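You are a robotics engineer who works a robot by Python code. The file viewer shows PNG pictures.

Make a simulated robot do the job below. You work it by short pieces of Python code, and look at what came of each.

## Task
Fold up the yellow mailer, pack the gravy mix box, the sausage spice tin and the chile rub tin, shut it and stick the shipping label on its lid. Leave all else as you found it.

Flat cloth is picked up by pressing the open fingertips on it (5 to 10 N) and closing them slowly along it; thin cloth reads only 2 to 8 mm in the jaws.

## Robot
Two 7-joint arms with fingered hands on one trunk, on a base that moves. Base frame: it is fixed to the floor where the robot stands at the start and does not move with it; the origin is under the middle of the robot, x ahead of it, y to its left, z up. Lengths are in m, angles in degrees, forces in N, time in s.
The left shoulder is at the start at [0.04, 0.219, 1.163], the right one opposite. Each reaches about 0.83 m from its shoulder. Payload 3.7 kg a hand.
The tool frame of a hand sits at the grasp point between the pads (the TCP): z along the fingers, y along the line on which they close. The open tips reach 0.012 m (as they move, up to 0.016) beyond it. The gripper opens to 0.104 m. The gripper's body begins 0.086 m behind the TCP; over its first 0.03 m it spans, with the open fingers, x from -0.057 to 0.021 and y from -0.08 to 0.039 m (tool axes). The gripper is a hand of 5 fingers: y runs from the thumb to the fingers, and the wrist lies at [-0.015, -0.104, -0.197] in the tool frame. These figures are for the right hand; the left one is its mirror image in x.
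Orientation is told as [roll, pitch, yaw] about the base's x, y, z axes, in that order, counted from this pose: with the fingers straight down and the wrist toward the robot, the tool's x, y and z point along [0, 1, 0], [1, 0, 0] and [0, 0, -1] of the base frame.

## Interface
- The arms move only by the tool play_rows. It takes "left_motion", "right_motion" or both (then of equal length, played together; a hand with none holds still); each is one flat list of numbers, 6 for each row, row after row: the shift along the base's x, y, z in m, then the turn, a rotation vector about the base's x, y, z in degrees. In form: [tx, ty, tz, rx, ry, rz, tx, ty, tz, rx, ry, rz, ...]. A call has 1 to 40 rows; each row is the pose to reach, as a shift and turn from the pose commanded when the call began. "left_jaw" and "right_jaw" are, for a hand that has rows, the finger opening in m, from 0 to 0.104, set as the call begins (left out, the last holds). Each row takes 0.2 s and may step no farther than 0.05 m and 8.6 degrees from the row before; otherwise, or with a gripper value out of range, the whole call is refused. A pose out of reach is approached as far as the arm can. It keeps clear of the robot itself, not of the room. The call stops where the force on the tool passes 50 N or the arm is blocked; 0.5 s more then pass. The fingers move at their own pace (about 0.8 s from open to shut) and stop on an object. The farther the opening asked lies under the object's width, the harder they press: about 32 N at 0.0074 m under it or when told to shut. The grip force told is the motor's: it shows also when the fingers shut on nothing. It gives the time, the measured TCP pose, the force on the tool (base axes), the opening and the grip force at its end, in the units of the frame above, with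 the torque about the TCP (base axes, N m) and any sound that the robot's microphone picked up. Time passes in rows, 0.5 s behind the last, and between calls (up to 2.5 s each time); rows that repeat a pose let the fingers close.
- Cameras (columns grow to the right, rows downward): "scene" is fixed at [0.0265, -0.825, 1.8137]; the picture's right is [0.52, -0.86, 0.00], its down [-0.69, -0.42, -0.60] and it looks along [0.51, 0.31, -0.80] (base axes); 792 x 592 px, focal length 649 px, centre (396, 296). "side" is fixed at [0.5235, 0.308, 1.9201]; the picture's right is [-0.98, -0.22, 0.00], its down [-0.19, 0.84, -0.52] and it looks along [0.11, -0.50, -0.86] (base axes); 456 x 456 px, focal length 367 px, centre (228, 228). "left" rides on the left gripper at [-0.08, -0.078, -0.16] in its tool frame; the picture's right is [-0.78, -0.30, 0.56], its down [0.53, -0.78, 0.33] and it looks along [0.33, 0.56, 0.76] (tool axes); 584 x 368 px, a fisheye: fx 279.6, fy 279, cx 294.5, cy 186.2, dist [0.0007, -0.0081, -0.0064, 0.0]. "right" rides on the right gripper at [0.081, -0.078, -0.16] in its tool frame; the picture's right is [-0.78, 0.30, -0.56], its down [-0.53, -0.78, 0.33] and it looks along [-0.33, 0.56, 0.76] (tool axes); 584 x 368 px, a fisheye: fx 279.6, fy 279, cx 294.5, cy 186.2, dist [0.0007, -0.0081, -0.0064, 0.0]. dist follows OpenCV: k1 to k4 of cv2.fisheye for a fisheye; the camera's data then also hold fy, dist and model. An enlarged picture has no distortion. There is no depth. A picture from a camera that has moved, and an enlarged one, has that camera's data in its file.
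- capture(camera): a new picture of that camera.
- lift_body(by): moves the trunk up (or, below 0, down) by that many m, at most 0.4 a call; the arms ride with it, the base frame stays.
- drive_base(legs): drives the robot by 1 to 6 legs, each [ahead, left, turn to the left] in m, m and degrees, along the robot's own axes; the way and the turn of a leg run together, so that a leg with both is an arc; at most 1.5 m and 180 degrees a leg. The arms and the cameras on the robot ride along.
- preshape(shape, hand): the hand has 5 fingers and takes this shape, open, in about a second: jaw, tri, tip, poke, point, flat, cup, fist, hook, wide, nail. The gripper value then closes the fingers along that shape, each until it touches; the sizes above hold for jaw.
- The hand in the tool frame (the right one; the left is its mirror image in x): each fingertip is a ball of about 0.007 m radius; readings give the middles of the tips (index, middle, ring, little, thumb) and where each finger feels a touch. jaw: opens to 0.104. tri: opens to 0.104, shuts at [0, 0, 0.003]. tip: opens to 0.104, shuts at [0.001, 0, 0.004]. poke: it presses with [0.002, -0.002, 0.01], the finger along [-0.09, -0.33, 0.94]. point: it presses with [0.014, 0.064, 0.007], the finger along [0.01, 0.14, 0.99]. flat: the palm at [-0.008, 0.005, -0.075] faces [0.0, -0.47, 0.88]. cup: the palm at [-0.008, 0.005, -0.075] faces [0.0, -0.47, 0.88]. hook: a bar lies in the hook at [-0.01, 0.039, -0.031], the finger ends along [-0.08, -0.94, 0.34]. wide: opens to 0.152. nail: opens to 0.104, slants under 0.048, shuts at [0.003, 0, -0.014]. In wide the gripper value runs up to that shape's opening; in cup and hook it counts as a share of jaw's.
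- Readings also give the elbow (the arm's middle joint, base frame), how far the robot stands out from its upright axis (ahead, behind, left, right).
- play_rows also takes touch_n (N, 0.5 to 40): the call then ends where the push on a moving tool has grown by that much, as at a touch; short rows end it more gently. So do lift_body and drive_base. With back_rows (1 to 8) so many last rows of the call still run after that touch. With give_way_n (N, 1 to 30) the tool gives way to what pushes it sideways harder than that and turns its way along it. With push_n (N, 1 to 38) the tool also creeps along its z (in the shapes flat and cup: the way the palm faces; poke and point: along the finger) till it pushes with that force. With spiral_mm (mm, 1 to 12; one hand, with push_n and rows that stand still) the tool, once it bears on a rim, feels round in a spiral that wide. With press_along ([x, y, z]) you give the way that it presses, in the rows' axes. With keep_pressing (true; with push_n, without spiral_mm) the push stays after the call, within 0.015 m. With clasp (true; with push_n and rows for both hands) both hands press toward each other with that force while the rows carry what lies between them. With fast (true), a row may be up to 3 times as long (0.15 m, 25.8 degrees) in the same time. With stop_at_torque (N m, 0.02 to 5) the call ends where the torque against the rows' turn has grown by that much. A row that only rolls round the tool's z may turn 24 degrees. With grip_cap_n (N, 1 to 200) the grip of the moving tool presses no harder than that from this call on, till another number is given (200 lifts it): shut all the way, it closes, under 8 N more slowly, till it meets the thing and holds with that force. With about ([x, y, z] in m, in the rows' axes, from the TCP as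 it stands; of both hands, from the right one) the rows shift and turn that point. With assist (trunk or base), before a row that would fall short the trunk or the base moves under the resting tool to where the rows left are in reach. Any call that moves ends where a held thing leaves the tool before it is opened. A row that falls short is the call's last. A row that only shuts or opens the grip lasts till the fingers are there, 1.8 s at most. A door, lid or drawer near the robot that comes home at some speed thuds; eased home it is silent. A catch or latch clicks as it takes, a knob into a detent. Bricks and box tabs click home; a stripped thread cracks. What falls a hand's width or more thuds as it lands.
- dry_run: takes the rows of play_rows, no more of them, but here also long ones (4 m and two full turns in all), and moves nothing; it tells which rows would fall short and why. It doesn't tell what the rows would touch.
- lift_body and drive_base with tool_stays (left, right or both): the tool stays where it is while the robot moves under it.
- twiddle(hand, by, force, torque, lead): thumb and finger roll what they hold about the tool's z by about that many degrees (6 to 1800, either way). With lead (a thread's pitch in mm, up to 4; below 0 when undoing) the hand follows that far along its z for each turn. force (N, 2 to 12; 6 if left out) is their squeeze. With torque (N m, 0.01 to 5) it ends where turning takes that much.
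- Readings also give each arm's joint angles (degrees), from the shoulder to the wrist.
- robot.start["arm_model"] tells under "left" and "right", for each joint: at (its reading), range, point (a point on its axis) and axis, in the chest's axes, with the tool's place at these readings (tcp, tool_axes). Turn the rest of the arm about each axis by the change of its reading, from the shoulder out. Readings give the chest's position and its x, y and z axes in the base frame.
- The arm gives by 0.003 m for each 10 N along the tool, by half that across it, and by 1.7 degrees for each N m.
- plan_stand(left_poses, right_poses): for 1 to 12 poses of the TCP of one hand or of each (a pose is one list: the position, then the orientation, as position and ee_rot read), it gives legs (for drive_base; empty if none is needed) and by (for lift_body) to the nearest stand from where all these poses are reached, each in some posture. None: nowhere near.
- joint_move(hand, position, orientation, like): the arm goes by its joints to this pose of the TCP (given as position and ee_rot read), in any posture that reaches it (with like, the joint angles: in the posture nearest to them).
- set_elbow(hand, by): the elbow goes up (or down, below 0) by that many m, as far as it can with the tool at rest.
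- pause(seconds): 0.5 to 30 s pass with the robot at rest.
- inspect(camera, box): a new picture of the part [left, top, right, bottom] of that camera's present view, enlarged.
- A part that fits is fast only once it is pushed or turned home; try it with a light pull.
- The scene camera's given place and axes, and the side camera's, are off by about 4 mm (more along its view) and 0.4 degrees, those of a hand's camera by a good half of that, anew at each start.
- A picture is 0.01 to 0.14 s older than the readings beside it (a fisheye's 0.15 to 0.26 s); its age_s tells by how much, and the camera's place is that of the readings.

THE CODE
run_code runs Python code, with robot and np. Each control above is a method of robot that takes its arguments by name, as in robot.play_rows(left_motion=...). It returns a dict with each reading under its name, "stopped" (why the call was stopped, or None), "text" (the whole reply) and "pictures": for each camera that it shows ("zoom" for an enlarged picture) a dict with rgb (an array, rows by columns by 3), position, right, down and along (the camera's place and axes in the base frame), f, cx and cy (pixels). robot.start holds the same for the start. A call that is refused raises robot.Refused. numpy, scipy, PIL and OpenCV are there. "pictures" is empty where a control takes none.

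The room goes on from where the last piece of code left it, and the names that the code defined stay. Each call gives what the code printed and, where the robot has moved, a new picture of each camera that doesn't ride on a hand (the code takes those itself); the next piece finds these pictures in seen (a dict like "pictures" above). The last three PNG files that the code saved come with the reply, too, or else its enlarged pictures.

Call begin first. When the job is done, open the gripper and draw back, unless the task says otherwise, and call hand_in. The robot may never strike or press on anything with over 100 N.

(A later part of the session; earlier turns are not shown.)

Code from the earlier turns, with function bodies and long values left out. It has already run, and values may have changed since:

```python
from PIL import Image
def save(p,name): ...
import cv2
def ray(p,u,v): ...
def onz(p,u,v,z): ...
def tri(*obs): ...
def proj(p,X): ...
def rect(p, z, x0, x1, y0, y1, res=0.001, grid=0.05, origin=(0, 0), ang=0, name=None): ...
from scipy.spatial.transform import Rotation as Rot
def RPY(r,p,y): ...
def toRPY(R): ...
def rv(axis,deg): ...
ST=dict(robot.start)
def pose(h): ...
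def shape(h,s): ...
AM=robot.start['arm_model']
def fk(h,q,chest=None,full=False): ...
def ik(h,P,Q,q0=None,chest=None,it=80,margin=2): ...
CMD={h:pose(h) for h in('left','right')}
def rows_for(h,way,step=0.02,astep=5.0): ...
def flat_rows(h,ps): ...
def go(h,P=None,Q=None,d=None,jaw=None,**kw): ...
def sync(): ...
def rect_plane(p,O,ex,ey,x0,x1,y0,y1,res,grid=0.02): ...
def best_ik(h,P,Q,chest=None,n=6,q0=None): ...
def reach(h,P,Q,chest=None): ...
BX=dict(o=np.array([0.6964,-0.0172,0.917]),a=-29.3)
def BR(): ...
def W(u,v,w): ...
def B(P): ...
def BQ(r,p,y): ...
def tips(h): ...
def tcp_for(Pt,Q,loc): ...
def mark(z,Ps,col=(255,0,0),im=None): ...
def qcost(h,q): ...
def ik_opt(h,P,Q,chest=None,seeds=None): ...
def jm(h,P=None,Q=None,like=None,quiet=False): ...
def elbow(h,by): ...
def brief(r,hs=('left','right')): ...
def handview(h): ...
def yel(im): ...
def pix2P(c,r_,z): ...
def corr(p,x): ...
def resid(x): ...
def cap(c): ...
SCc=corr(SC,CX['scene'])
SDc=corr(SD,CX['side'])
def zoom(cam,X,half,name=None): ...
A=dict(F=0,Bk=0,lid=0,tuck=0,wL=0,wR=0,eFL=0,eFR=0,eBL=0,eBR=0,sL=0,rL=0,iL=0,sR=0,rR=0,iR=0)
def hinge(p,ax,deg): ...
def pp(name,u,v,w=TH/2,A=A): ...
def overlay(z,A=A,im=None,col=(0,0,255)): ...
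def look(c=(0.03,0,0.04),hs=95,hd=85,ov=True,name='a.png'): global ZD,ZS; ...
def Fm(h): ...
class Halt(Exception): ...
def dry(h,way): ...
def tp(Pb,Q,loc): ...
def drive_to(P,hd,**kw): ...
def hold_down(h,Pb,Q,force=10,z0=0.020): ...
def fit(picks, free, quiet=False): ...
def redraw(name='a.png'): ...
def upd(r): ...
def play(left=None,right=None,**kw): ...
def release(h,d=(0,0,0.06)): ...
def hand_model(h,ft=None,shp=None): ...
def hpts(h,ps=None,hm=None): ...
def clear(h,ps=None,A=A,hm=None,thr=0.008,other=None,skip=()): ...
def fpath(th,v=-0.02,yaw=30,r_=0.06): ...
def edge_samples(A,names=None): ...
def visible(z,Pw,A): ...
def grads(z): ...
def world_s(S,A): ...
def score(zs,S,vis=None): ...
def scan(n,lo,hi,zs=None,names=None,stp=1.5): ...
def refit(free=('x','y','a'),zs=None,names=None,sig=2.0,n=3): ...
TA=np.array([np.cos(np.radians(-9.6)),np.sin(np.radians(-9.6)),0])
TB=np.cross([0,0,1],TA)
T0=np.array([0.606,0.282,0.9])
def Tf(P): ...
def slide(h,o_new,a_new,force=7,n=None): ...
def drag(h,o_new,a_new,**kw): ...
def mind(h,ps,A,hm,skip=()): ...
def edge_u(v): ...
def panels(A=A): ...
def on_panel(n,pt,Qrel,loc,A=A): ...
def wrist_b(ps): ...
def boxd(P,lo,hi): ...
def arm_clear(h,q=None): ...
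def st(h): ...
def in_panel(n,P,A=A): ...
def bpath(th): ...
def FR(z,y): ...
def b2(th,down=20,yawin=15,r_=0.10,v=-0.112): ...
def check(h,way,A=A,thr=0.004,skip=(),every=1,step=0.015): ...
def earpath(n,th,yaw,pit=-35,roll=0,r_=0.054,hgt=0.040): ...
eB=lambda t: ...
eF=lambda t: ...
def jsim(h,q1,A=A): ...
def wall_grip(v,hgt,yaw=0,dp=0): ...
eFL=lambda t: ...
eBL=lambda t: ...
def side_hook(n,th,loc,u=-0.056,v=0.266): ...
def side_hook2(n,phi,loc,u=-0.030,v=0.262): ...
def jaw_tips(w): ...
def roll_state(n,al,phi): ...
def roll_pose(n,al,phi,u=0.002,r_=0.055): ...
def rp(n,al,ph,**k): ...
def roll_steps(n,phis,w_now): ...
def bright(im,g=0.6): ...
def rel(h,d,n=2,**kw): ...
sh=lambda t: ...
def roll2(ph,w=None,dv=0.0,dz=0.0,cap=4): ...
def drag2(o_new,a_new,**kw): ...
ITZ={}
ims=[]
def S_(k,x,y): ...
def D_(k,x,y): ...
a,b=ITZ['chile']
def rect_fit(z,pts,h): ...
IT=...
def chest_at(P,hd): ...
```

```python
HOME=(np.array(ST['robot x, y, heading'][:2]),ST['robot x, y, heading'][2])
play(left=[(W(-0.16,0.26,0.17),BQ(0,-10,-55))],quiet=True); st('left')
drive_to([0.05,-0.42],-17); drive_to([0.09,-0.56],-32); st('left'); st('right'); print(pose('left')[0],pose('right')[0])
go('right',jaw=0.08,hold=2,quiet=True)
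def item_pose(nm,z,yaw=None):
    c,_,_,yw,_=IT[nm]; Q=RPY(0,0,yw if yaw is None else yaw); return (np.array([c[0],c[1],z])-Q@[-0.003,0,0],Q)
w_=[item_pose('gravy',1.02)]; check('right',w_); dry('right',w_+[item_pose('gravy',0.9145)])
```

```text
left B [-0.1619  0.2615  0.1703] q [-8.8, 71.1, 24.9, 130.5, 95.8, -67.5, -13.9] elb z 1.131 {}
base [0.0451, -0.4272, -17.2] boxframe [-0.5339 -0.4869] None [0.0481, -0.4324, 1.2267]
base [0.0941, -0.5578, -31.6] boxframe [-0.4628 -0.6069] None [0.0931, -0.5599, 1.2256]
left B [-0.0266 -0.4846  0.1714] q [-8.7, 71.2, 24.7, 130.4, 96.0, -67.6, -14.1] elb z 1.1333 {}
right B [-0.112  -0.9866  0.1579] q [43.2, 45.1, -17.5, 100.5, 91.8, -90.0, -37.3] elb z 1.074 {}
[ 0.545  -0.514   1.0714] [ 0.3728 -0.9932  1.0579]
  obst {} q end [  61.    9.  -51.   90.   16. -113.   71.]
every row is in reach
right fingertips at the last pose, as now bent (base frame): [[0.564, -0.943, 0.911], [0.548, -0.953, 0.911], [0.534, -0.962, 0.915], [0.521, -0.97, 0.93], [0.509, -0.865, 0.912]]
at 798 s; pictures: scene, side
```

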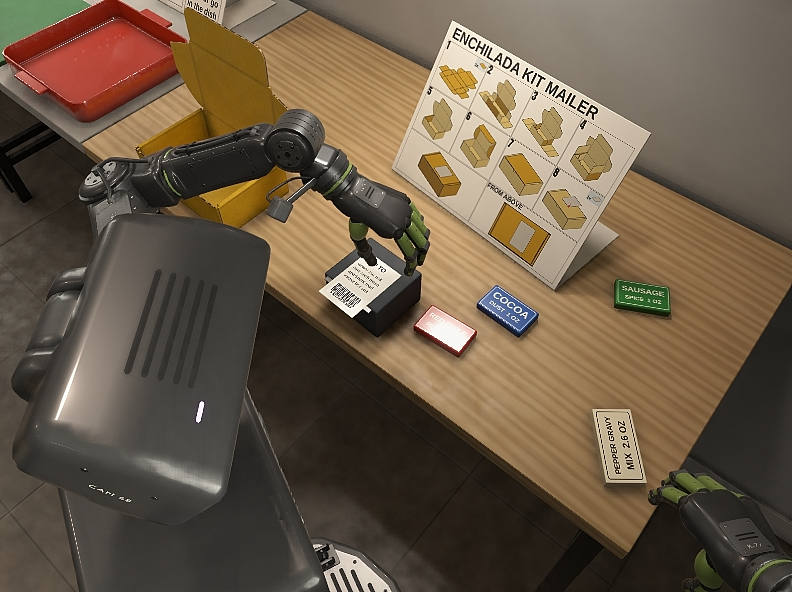

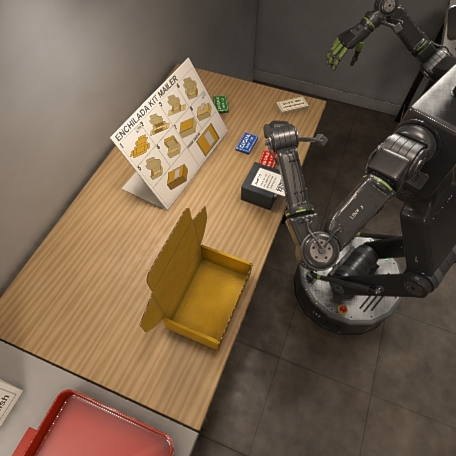

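```python
print(IT)
print(pose('right'), pose('left'))
```

```text
{'gravy': (array([ 0.5297, -0.9085,  0.916 ]), np.float64(0.0571339048057378), np.float64(0.11427332615443546), np.float64(-59.60263639624816), np.float64(-149.95332567091322)), 'saus': (array([ 0.8131, -0.8522,  0.9163]), np.float64(0.05360628486326476), np.float64(0.08984188347473734), np.float64(19.139056062903315), np.float64(-70.54957171652562)), 'chile': (array([ 0.5789, -0.5946,  0.9163]), np.float64(0.05411074137054623), np.float64(0.0893397034481327), np.float64(-4.7560927352319675), np.float64(-95.63565598116591))}
(array([ 0.3739, -0.9924,  1.0592]), array([[-0.6503,  0.7486,  0.1289],
       [ 0.7596,  0.6417,  0.1059],
       [-0.0034,  0.1668, -0.986 ]])) (array([ 0.5446, -0.5133,  1.0708]), array([[ 0.984 ,  0.1743,  0.0362],
       [ 0.178 , -0.9689, -0.1717],
       [ 0.0052,  0.1754, -0.9845]]))
at 798 s; pictures: none, as the robot has not moved
```

```python
r=play(right=[item_pose('gravy',1.0)],right_jaw=0.08)
z=zoom('scene',IT['gravy'][0],110); 
p=cap('right')
Image.fromarray(z['rgb']).save('a.png'); Image.fromarray(p['rgb']).save('b.png')
print(ST['right_joint angles'])
```

```text
R p[0.5337, -0.9054, 1.0005] r[-0.2, -0.1, -59.8] F[-0.3, 0.7, -0.2] w0.0786 g0.0 
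[59.3, 9.2, -53.0, 89.5, 15.2, -110.9, 72.8]
at 803 s; pictures: scene, side, a.png, b.png
```

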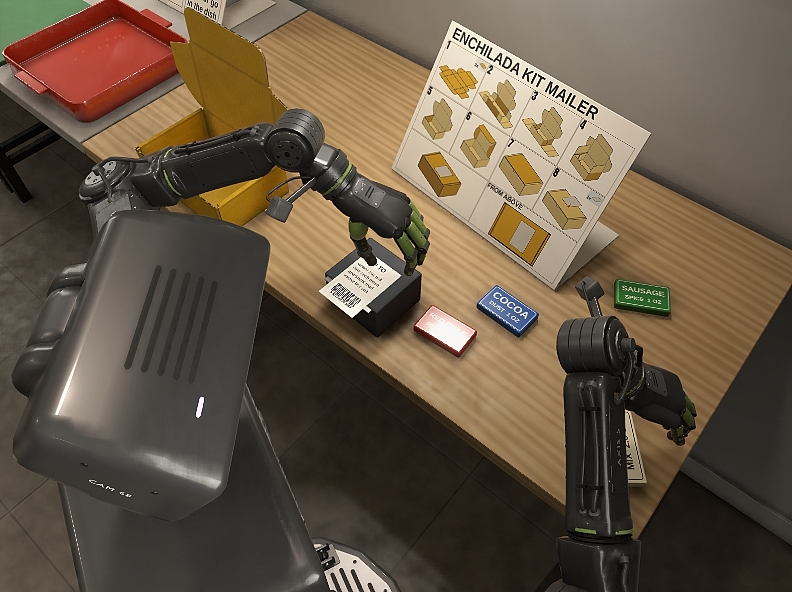

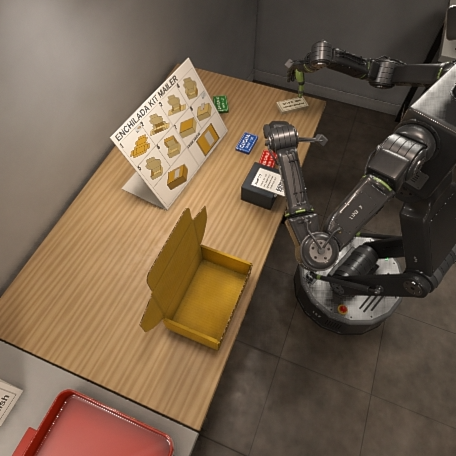

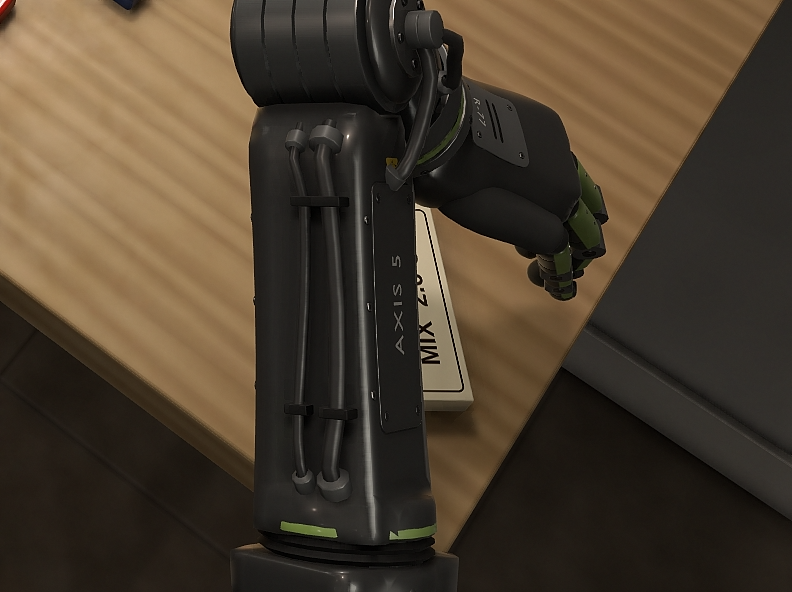

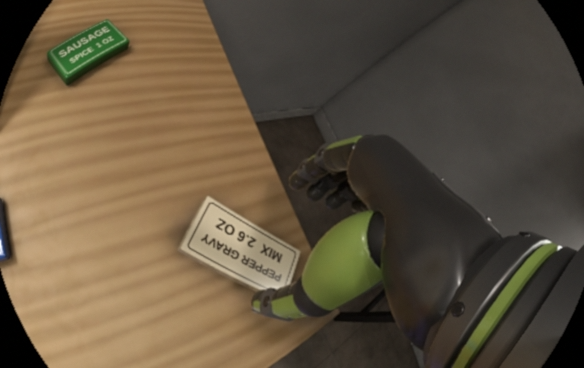

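```python
r=play(right=[item_pose('gravy',0.945)])
r=play(right=[item_pose('gravy',0.9145)],step=0.008,touch_n=4,ok=True)
print(tips('right'))
p=cap('right'); Image.fromarray(p['rgb']).save('b.png')
z=zoom('side',IT['gravy'][0],40); Image.fromarray(z['rgb']).save('a.png')
```

```text
R p[0.5319, -0.908, 0.9459] r[0.1, -0.1, -59.2] F[0.2, -0.6, 0.2] w0.0786 g0.1 
R p[0.5333, -0.9069, 0.9263] r[0.1, 0.0, -59.1] F[0.7, 0.4, 1.3] w0.0785 g0.0 touch=[None, None, None, None, [0.0029, -0.053, 0.0103]]  | stopped in row 4 (right hand): the force on the tool changed by as much as was asked
[[ 0.5633 -0.9442  0.9224]
 [ 0.5485 -0.9533  0.9229]
 [ 0.5344 -0.9622  0.9263]
 [ 0.5203 -0.9698  0.9411]
 [ 0.5086 -0.8655  0.9229]]
at 805 s; pictures: scene, side, b.png, a.png
```

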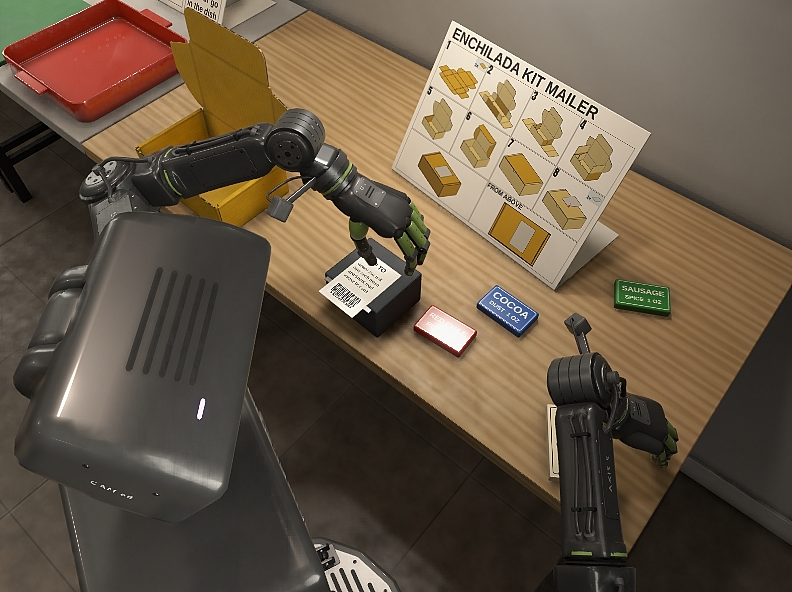

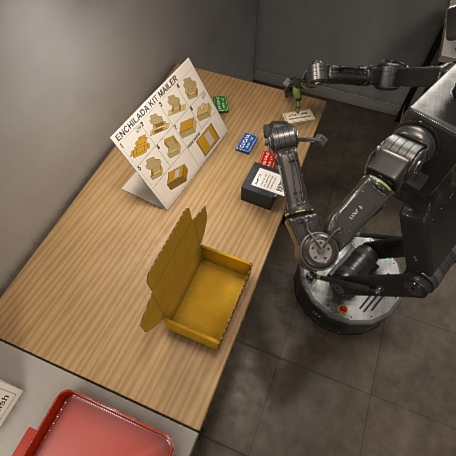

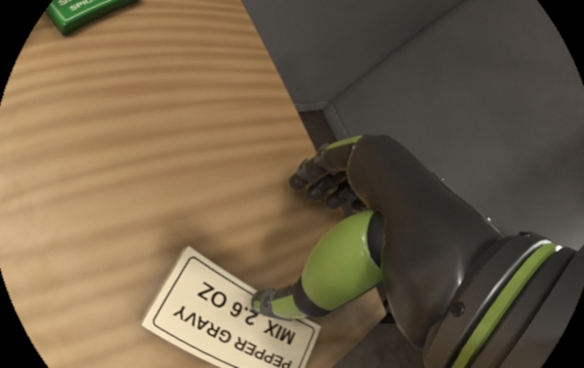

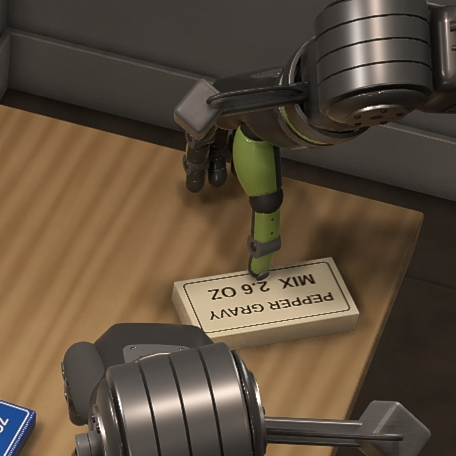

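```python
sync()
r=go('right',d=[0,0,0.07])
s0=robot.start['pictures']
a=s0['scene']['rgb'][330:560,480:760]; 
b=cv2.resize(a,None,fx=2.5,fy=2.5,interpolation=cv2.INTER_CUBIC)
Image.fromarray(b).save('a.png')
print(proj(SCc,IT['gravy'][0]), proj(SDc,IT['gravy'][0]))
z=zoom('side',IT['gravy'][0],40); Image.fromarray(z['rgb']).save('b.png'); zg=z
pg=cap('right'); Image.fromarray(pg['rgb']).save('c.png')
```

```text
R p[0.5312, -0.9081, 0.9961] r[0.1, -0.1, -59.2] F[0.0, -0.9, 0.8] w0.0786 g0.1 
[[618.7496 444.6893]] [[292.5522 104.0337]]
at 807 s; pictures: scene, side, a.png, b.png, c.png
```

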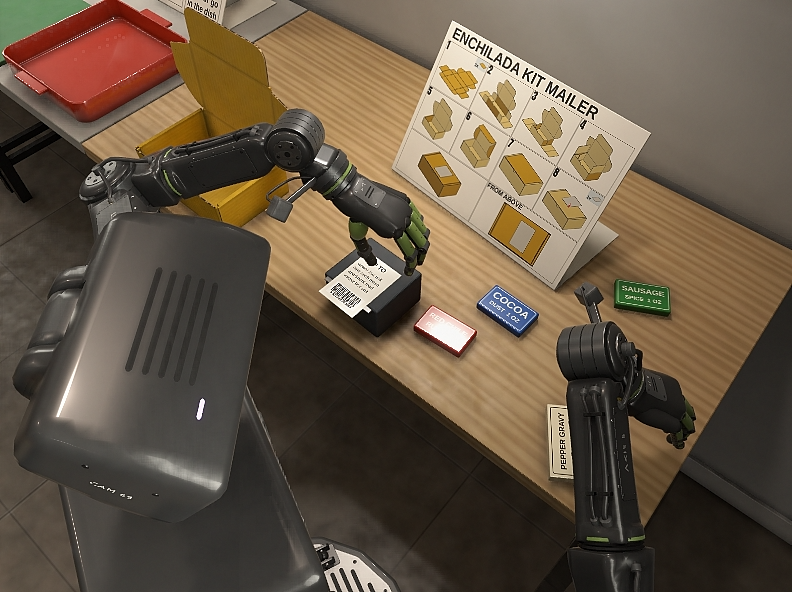

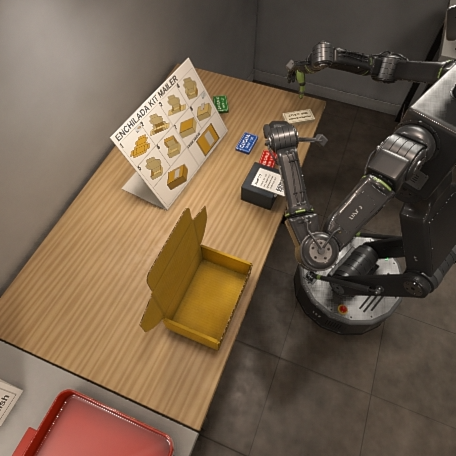

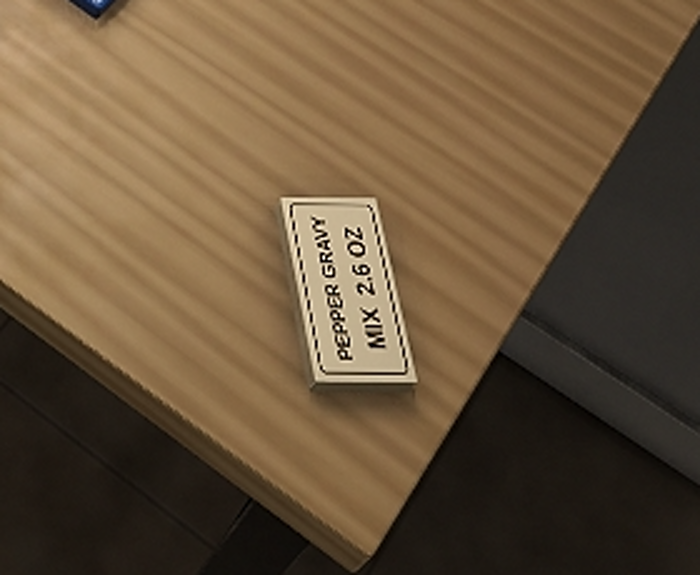

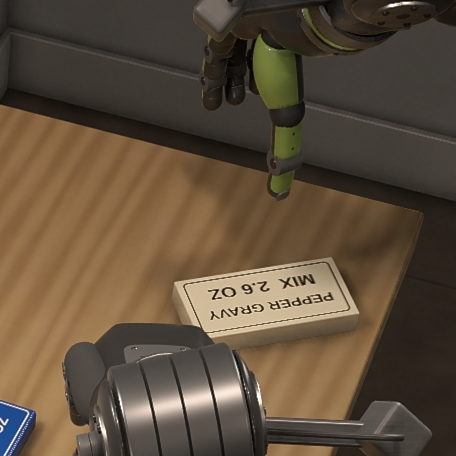

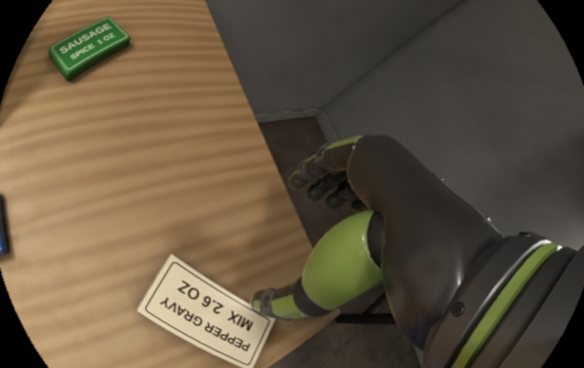

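```python
P=[onz(zg,*p,0.916) for p in [(173,282),(331,258),(358,313)]]
print(np.round(P,4)); c=(P[0]+P[2])/2; e1=P[1]-P[0]; e2=P[2]-P[1]
print(c,np.linalg.norm(e1),np.linalg.norm(e2),np.degrees(np.arctan2(e1[1],e1[0])),np.degrees(np.arctan2(e2[1],e2[0])))
zh=zoom('right',c,95); Image.fromarray(mark(zh,P+[P[0]+P[2]-P[1]])).save('a.png')
zs=zoom('scene',c,60); Image.fromarray(mark(zs,P+[P[0]+P[2]-P[1]])).save('b.png')
```

```text
[[ 0.562  -0.8454  0.916 ]
 [ 0.4578 -0.8929  0.916 ]
 [ 0.4341 -0.8421  0.916 ]]
[ 0.498  -0.8438  0.916 ] 0.11455242098004637 0.056015713443219976 -155.49204678882842 114.99293317396577
at 807 s; pictures: a.png, b.png
```

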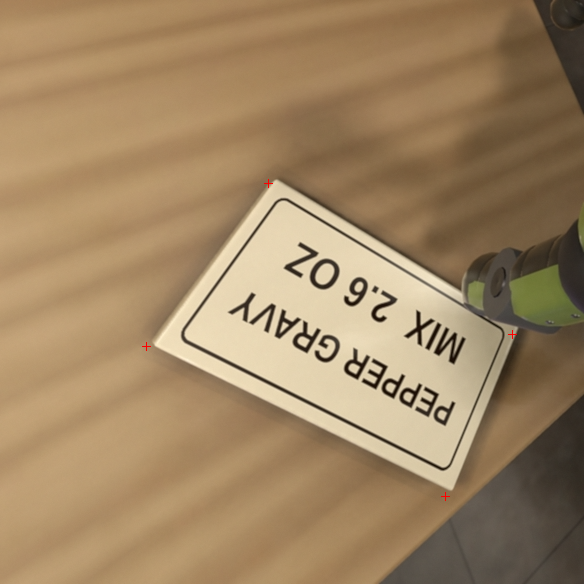

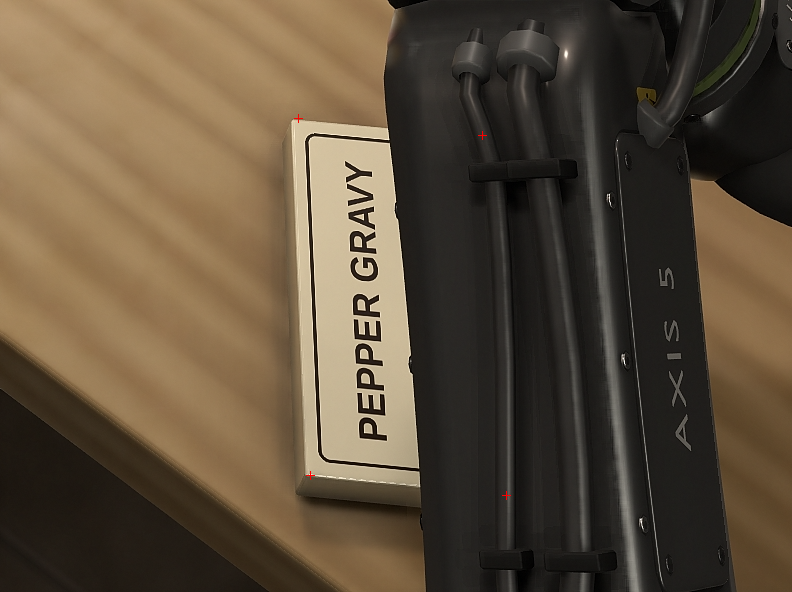

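```python
IT['gravy']=(np.array([0.498,-0.844,0.916]),0.0565,0.1145,-65.2,-155.4)
check('right',[item_pose('gravy',0.99),item_pose('gravy',0.9145)])
r=play(right=[item_pose('gravy',0.99),item_pose('gravy',0.945)])
zh=zoom('right',IT['gravy'][0],95); Image.fromarray(mark(zh,P+[P[0]+P[2]-P[1]])).save('a.png')
```

```text
row 10 / 11 th3-table 3 
  obst {} q end [  67.   13.  -84.   94.   33. -105.  107.]
R p[0.5029, -0.8432, 0.9444] r[-0.2, 0.3, -65.4] F[-0.1, 0.9, 0.7] w0.0786 g0.1
at 809 s; pictures: scene, side, a.png
```

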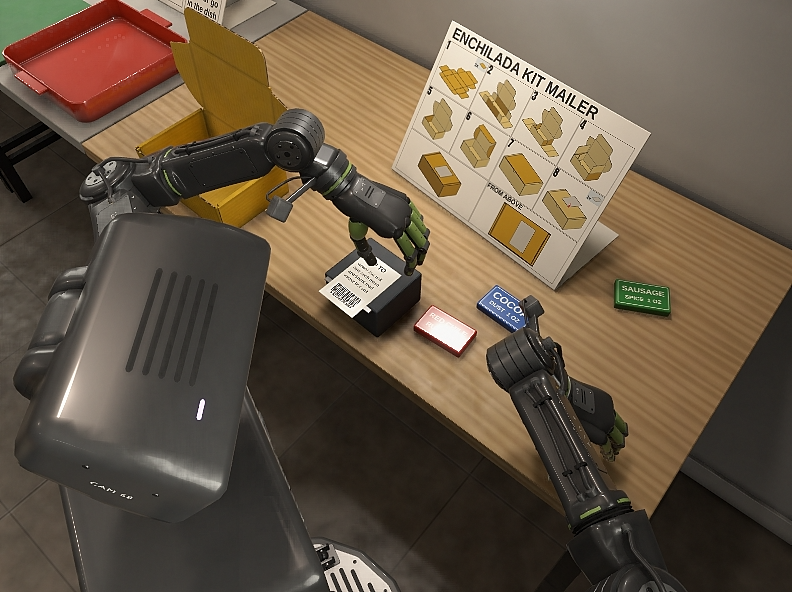

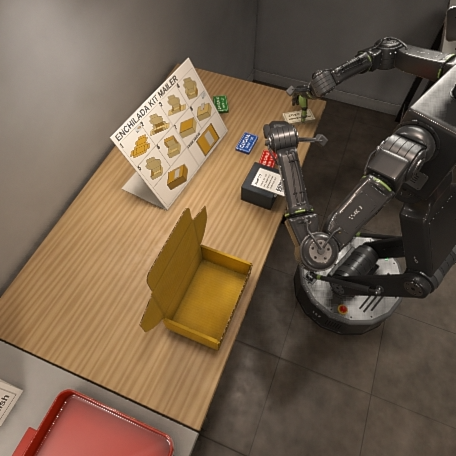

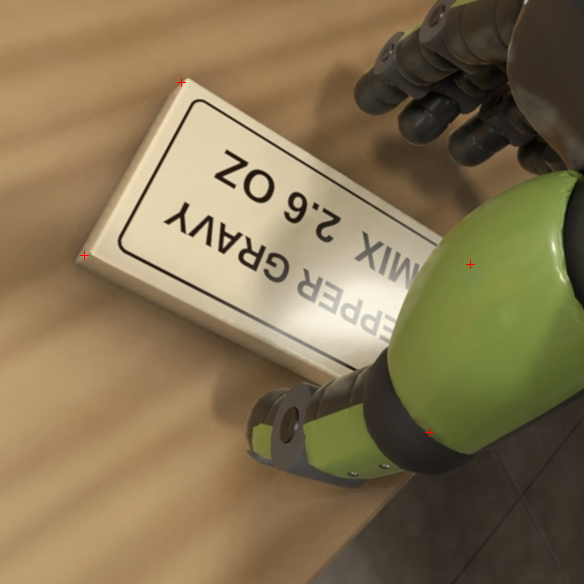

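```python
r=play(right=[item_pose('gravy',0.9135)],step=0.008,touch_n=4)
print(tips('right'))
r=play(right=[CMD['right']],hold=5,right_jaw=0.03,grip_cap_n=12)
print(tips('right'))
r=go('right',d=[0,0,0.03],step=0.01)
zh=zoom('right',pose('right')[0],110); Image.fromarray(zh['rgb']).save('a.png')
z=zoom('side',pose('right')[0],40); Image.fromarray(z['rgb']).save('b.png')
```

```text
R p[0.4996, -0.8416, 0.9135] r[-0.2, -0.1, -65.4] F[0.2, 0.1, -0.7] w0.0786 g0.0 
[[ 0.5253 -0.882   0.9097]
 [ 0.5096 -0.8894  0.9102]
 [ 0.4947 -0.8966  0.9137]
 [ 0.4799 -0.9026  0.9286]
 [ 0.4796 -0.7977  0.91  ]]
R p[0.4995, -0.8416, 0.9137] r[-0.2, -0.1, -65.4] F[0.2, 0.5, -0.2] w0.0517 g12.2 touch=[[0.006, 0.0294, 0.0037], [-0.0116, 0.0287, 0.0042], [-0.0278, 0.0283, 0.0005], None, [-0.0006, -0.0298, 0.0024]] 
[[ 0.5192 -0.8701  0.9096]
 [ 0.503  -0.8763  0.91  ]
 [ 0.4882 -0.8844  0.9146]
 [ 0.4735 -0.8855  0.9261]
 [ 0.4852 -0.8109  0.9112]]
R p[0.4996, -0.84, 0.9449] r[-0.2, -0.2, -65.4] F[0.0, -0.3, -0.7] w0.0518 g11.6 touch=[[0.0058, 0.0287, 0.0048], [-0.0101, 0.0299, 0.0036], [-0.0281, 0.028, 0.0], None, [-0.0004, -0.0292, 0.0028]]
at 813 s; pictures: scene, side, a.png, b.png
```

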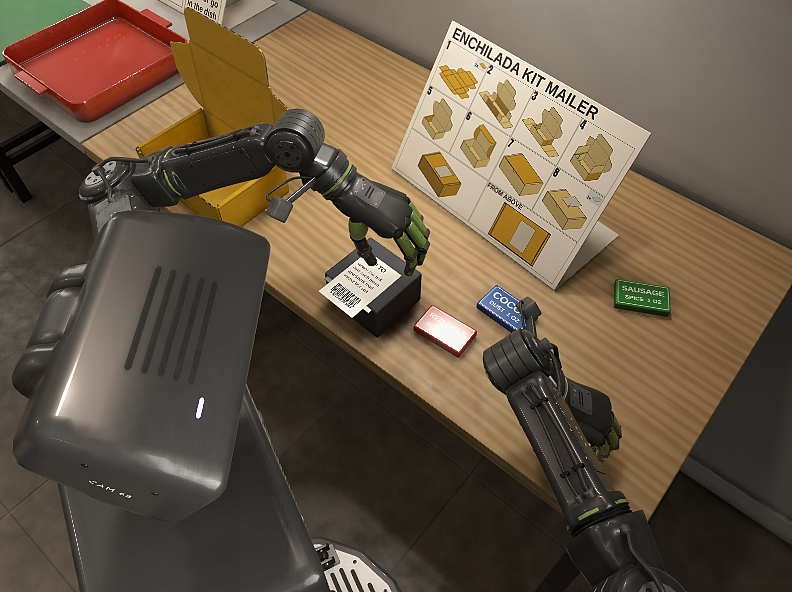

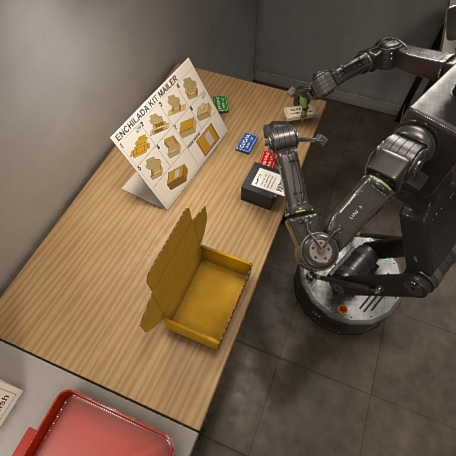

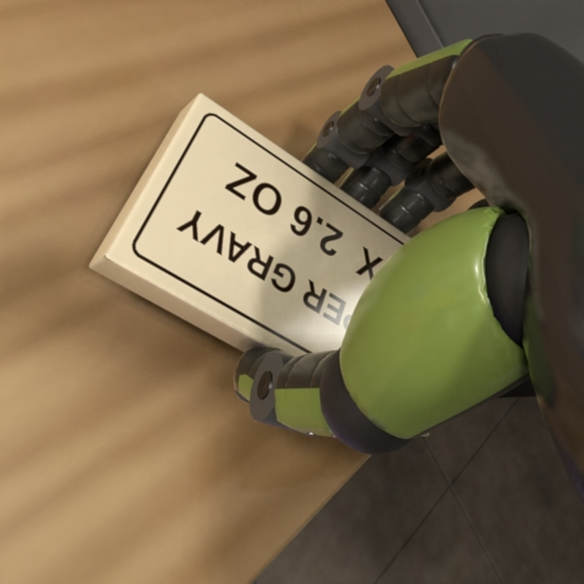

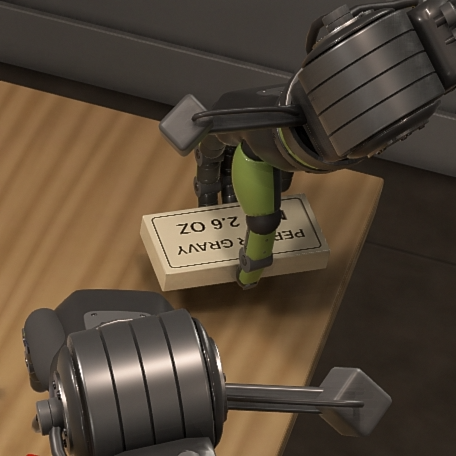

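```python
r=go('right',d=[0,0,0.11],step=0.02)
z=robot.inspect(camera='scene',box=[400,90,620,290])['pictures']['zoom']; Image.fromarray(z['rgb']).save('a.png')
z=robot.inspect(camera='scene',box=[480,130,620,280])['pictures']['zoom']; Image.fromarray(z['rgb']).save('b.png')
pl=cap('left'); Image.fromarray(pl['rgb']).save('c.png')
print(ST['right_joint angles'],ST['left_joint angles'],ST['chest position'])
```

```text
R p[0.4997, -0.8413, 1.0551] r[-0.2, -0.1, -65.4] F[-0.8, 0.6, -1.2] w0.0516 g11.9 touch=[[0.0064, 0.0291, 0.004], [-0.0109, 0.0285, 0.0037], [-0.0278, 0.0289, 0.0005], None, [-0.0018, -0.0296, 0.0032]] 
[97.9, 12.8, -95.0, 98.0, 64.1, -103.1, 115.5] [-8.9, 71.0, 24.5, 130.6, 95.6, -67.5, -14.1] [0.0938, -0.5577, 1.2304]
at 815 s; pictures: scene, side, a.png, b.png, c.png
```

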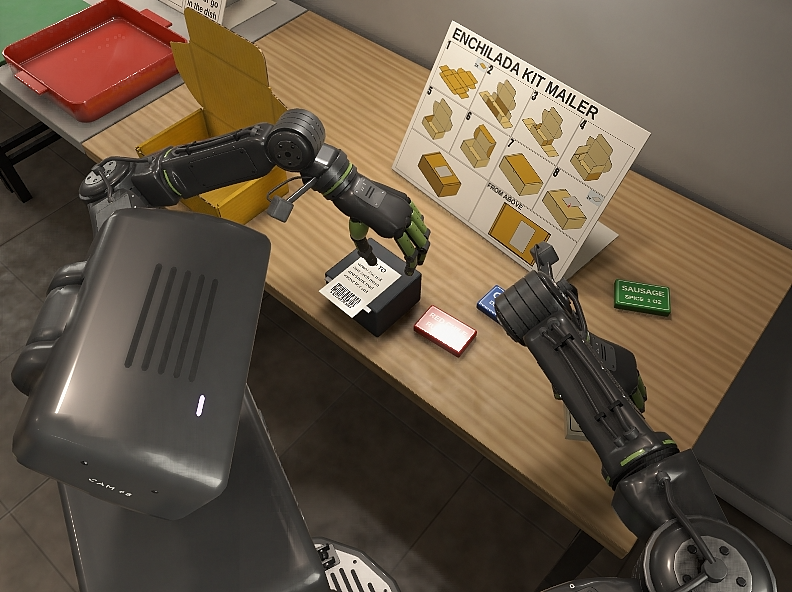

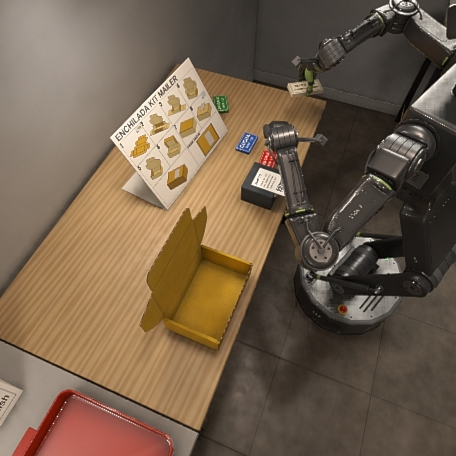

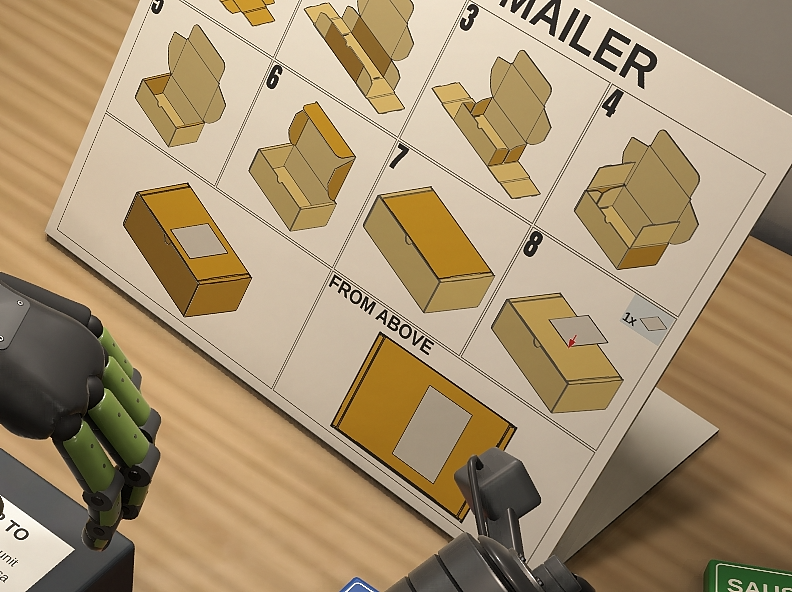

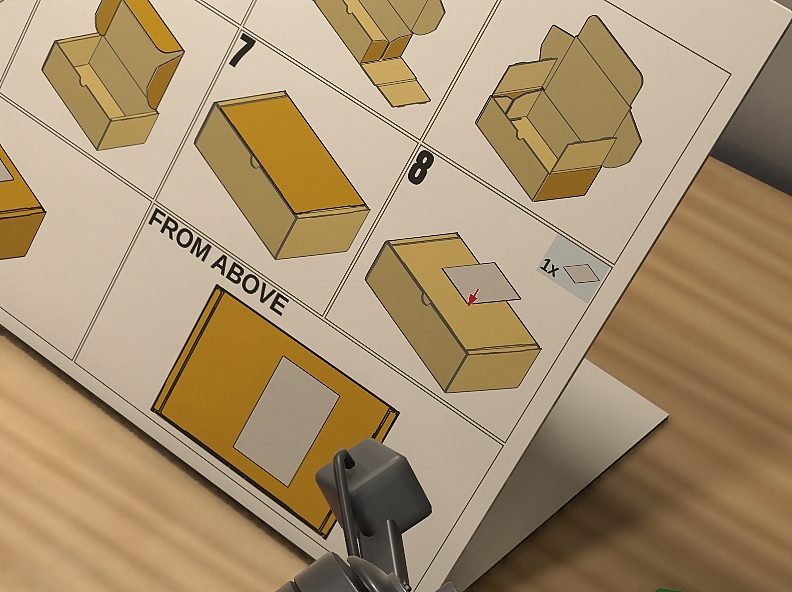

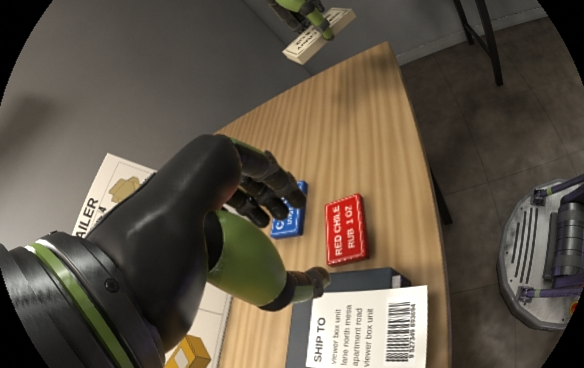

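```python
print(AM['right']['range'], ST['chest axes'])
def chest_at(x,y,hd,z=1.226):
    return (np.array([x,y,z]),Rot.from_euler('z',hd,degrees=True).as_matrix())
```

```text
[[-66.0, 170.0], [-23.0, 147.0], [-147.0, 147.0], [2.0, 144.0], [-164.0, 164.0], [-115.0, 115.0], [-172.0, 172.0]] [[0.8496, -0.5274, -0.0025], [0.5274, 0.8496, -0.0017], [0.003, 0.0001, 1.0]]
at 815 s; pictures: none, as the robot has not moved
```

```python
for (x,y,hd) in [(0.117,0.086,-17),(0.10,0.05,-10),(0.08,-0.05,-10),(0.08,-0.05,10),(0.06,-0.15,-10),(0.06,-0.15,10),(0.059,-0.254,-10),(0.08,-0.254,15),(0.15,0.0,0),(0.15,-0.1,10)]:
    ch=chest_at(x,y,hd); out=[]
    for yaw in (90,60,0,-90):
        o=[]
        for v,w in((0.04,0.017),(0.04,0.14),(-0.04,0.017)):
            b=ik_opt('right',W(0,v,w),BQ(0,0,yaw),ch); o.append(None if b is None else round(b[0],1))
        out.append((yaw,o))
    print((x,y,hd),B([x,y,0.9])[:2].round(2),out)
```

```text
(0.117, 0.086, -17) [-0.55  0.03] [(90, [np.float64(1.6), np.float64(1.4), np.float64(0.9)]), (60, [np.float64(0.5), np.float64(0.5), np.float64(0.3)]), (0, [np.float64(0.8), np.float64(0.9), np.float64(0.3)]), (-90, [None, None, np.float64(10.5)])]
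(0.1, 0.05, -10) [-0.56 -0.01] [(90, [np.float64(1.1), np.float64(0.9), np.float64(0.7)]), (60, [np.float64(0.4), np.float64(0.4), np.float64(0.3)]), (0, [np.float64(0.7), np.float64(1.0), np.float64(0.3)]), (-90, [None, None, None])]
(0.08, -0.05, -10) [-0.57 -0.11] [(90, [np.float64(13.1), np.float64(5.4), np.float64(1.5)]), (60, [np.float64(2.1), np.float64(1.7), np.float64(0.5)]), (0, [np.float64(4.9), np.float64(4.4), np.float64(1.0)]), (-90, [None, None, None])]
(0.08, -0.05, 10) [-0.57 -0.11] [(90, [np.float64(0.4), np.float64(0.5), np.float64(0.5)]), (60, [np.float64(0.1), np.float64(0.3), np.float64(0.1)]), (0, [np.float64(1.0), np.float64(1.4), np.float64(1.0)]), (-90, [None, None, None])]
(0.06, -0.15, -10) [-0.57 -0.21] [(90, [None, None, None]), (60, [None, None, np.float64(3.4)]), (0, [None, None, np.float64(7.2)]), (-90, [None, None, None])]
(0.06, -0.15, 10) [-0.57 -0.21] [(90, [np.float64(1.3), np.float64(1.0), np.float64(0.4)]), (60, [np.float64(0.5), np.float64(0.4), np.float64(0.2)]), (0, [np.float64(2.4), np.float64(2.1), np.float64(0.9)]), (-90, [None, None, None])]
(0.059, -0.254, -10) [-0.55 -0.31] [(90, [None, None, None]), (60, [None, None, None]), (0, [None, None, None]), (-90, [None, None, None])]
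(0.08, -0.254, 15) [-0.53 -0.31] [(90, [np.float64(5.4), np.float64(2.6), np.float64(0.5)]), (60, [np.float64(1.6), np.float64(1.3), np.float64(0.3)]), (0, [None, np.float64(7.7), np.float64(1.6)]), (-90, [None, None, None])]
(0.15, 0.0, 0) [-0.51 -0.05] [(90, [np.float64(0.4), np.float64(0.6), np.float64(0.5)]), (60, [np.float64(0.2), np.float64(0.4), np.float64(0.2)]), (0, [np.float64(1.3), np.float64(1.5), np.float64(1.2)]), (-90, [np.float64(14.0), np.float64(15.6), np.float64(10.3)])]
(0.15, -0.1, 10) [-0.49 -0.15] [(90, [np.float64(0.3), np.float64(0.5), np.float64(0.4)]), (60, [np.float64(0.1), np.float64(0.4), np.float64(0.1)]), (0, [np.float64(1.6), np.float64(1.8), np.float64(1.7)]), (-90, [None, None, None])]
at 815 s; pictures: none, as the robot has not moved
```

```python
def relpose(ahead,left,z,yaw):
    x,y,h=ST['robot x, y, heading']; R=Rot.from_euler('z',h,degrees=True).as_matrix()
    return (np.array([x,y,0])+R@[ahead,left,z], RPY(0,0,h+yaw))
Pc,Qc=relpose(0.45,-0.12,1.08,60)
b=ik_opt('right',Pc,Qc); print(Pc,b)
ok=jsim('right',b[1])
q0=np.array(ST['right_joint angles'])
for s in np.linspace(0,1,7):
    p,R=fk('right',q0+(b[1]-q0)*s); print(p.round(3),np.round(toRPY(R)))
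```

```text
[ 0.4144 -0.8956  1.08  ] (np.float64(0.5622881473662479), array([ 60.9281,  41.4307, -42.2976, 111.7262,  79.3789, -85.1184,  -2.1982]))
 jsim {} []
[ 0.499 -0.839  1.056] [ -0.  -0. -65.]
[ 0.48  -0.822  1.048] [ -3.  11. -49.]
[ 0.463 -0.816  1.05 ] [  0.  18. -32.]
[ 0.448 -0.823  1.056] [  5.  19. -13.]
[ 0.436 -0.839  1.063] [ 8. 14.  3.]
[ 0.425 -0.865  1.071] [ 7.  7. 16.]
[ 0.414 -0.896  1.08 ] [-0. -0. 28.]
at 815 s; pictures: none, as the robot has not moved
```

```python
r=jm('right',Pc,Qc,b[1])
print(ST.get('right_touch'),ST['stands out'])
drive_to((0.05,-0.30),-10)
drive_to((0.08,-0.05),10)
print(pose('right')[0],pose('left')[0],ST.get('right_touch'))
look()
```

```text
R p[0.415, -0.895, 1.0803] r[0.3, 0.1, 28.2] F[0.3, -0.3, -1.4] w0.0516 g11.6 touch=[[0.0062, 0.0286, 0.0045], [-0.0102, 0.0292, 0.0039], [-0.0278, 0.0273, -0.0004], None, [0.0004, -0.0294, 0.0036]] 
  q [61.5, 40.5, -42.1, 111.7, 79.2, -86.2, -1.3] wanted [ 61.  41. -42. 112.  79. -85.  -2.]
[[0.0062, 0.0286, 0.0045], [-0.0102, 0.0292, 0.0039], [-0.0278, 0.0273, -0.0004], None, [0.0004, -0.0294, 0.0036]] [0.523, 0.293, 0.598, 0.492]
base [0.0479, -0.2991, -10.3] boxframe [-0.5537 -0.3603] None [0.0485, -0.2992, 1.2265]
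base [0.0759, -0.0466, 10.0] boxframe [-0.5704 -0.1068] None [0.0781, -0.0409, 1.2278]
[ 0.5438 -0.0804  1.0813] [0.383  0.2902 1.0702] [[0.0061, 0.0289, 0.0034], [-0.0101, 0.0289, 0.0037], [-0.0277, 0.0286, 0.0011], None, [-0.0014, -0.0297, 0.0025]]
at 822 s; pictures: scene, side, a.png
```

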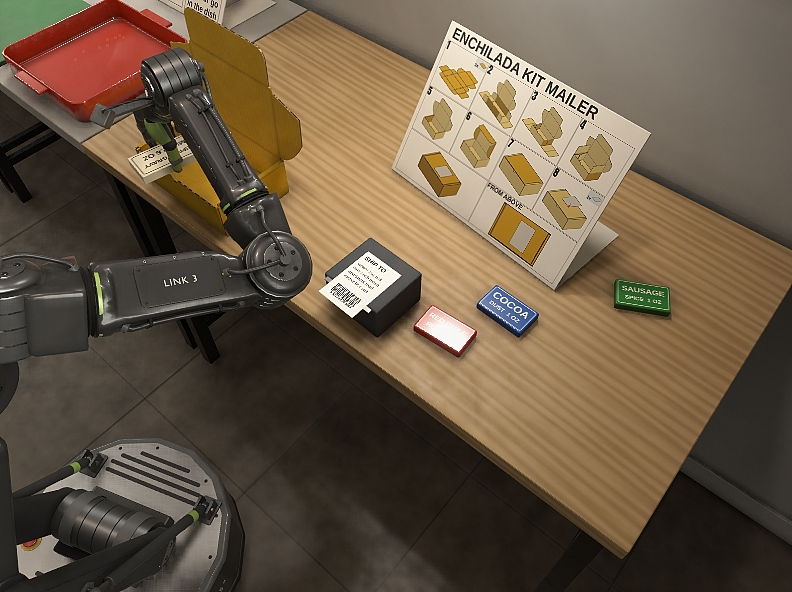

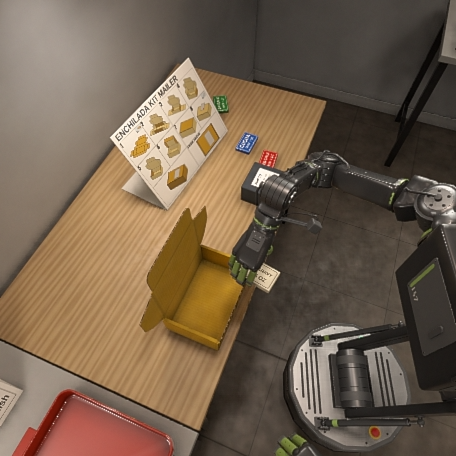

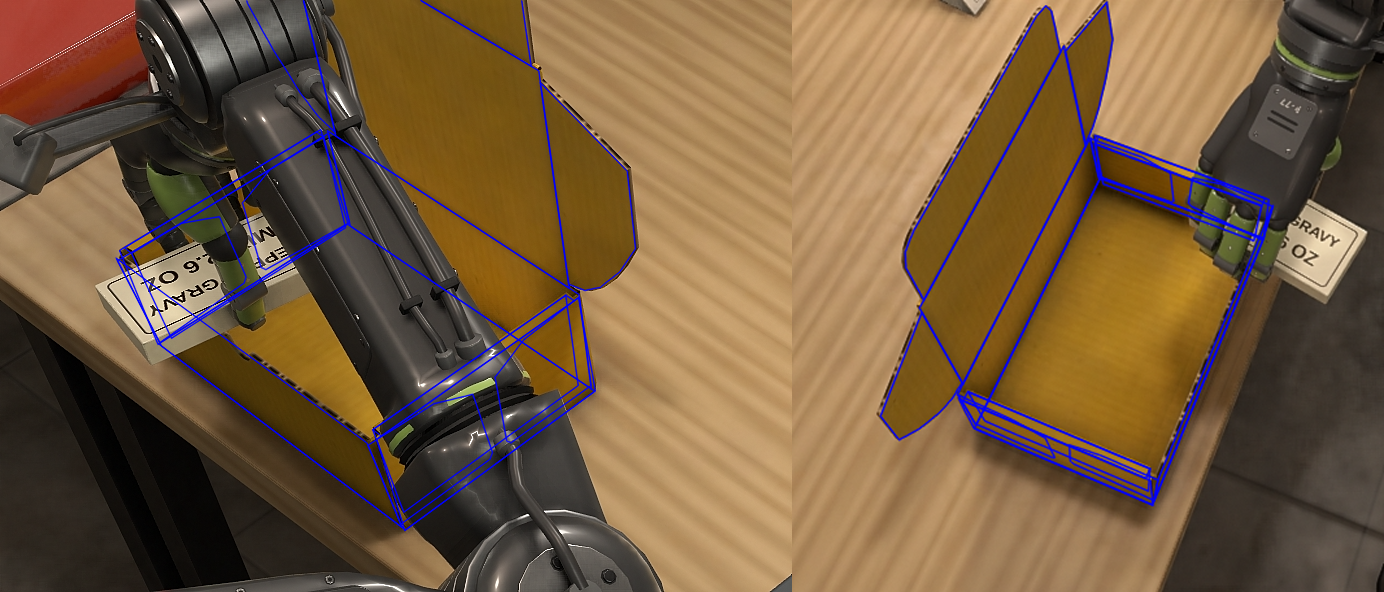

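```python
def arm_box(h,q=None,A=A):
    if q is None: q=np.array(ST[h+'_joint angles'])
    p,R,pts,_=fk(h,q,None,True); el=pts[3]
    wr=p+R@[0.015 if h=='left' else -0.015,-0.104,-0.197]
    P=np.linspace(el,wr,12); rad=np.linspace(0.062,0.05,12)
    Pb=(P-BX['o'])@BR(); T,poly=panels(A); best=(9,None)
    for n in T:
        Ti=np.linalg.inv(T[n]); qq=Pb@Ti[:3,:3].T+Ti[:3,3]; pl=np.array(poly[n])
        a=pl;b=np.roll(pl,-1,0); ab=b-a; rl=qq[:,None,:2]-a; t=np.clip((rl*ab).sum(-1)/(ab*ab).sum(-1),0,1)
        cr=ab[:,0]*rl[...,1]-ab[:,1]*rl[...,0]; ins=(cr>=0).all(1)|(cr<=0).all(1)
        d2=np.linalg.norm(qq[:,None,:2]-(a+t[...,None]*ab),axis=-1).min(1)*(~ins)
        d=(np.hypot(d2,qq[:,2])-rad).min()
        if d<best[0]: best=(round(float(d),3),n)
    return best
Qp=BQ(0,0,90)
way=[(W(0.001,0.04,0.16),Qp),(W(0.001,0.04,0.0175),Qp)]
check('right',way,thr=0.012,skip=('base',))
for w_ in way:
    q,e=ik('right',*w_); print(arm_box('right',q),q.round())
print(panels(A)[0].keys())
r=play(right=way[:1])
zh=zoom('right',pose('right')[0],130); Image.fromarray(zh['rgb']).save('b.png')
Pt,Rt=pose('right')
cs=[Pt+Rt@[-0.003+sx*0.057,sy*0.028,-0.0025] for sx in(-1,1) for sy in (-1,1)]
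Image.fromarray(mark(zh,cs)).save('b.png')
look((0,0,0.1))
```

```text
row 17 / 20 mid1-rL 11, mid2-rL 11, mid1-iL 9, mid2-iL 10 
  row 18 / 20 mid1-iL 9, mid2-iL 10 
  row 19 / 20 mid1-iL 9, mid2-iL 10, mid3-table 6 
  obst {} q end [ 59.  19. -51.  65.  75. -70. -40.]
(0.045, 'tuck') [ 72.  20. -48.  69.  79. -83. -31.]
(0.022, 'lid') [ 59.  19. -51.  64.  75. -70. -41.]
dict_keys(['base', 'F', 'Bk', 'lid', 'tuck', 'wL', 'eFL', 'eBL', 'sL', 'rL', 'iL', 'wR', 'eFR', 'eBR', 'sR', 'rR', 'iR'])
R p[0.6647, -0.0008, 1.0589] r[-0.1, 0.1, 79.8] F[0.0, -0.1, -0.2] w0.0515 g11.5 touch=[[0.006, 0.0285, 0.0037], [-0.0096, 0.0283, 0.0041], [-0.028, 0.0277, 0.0009], None, [-0.0002, -0.0286, 0.0027]]
at 824 s; pictures: scene, side, b.png, a.png
```

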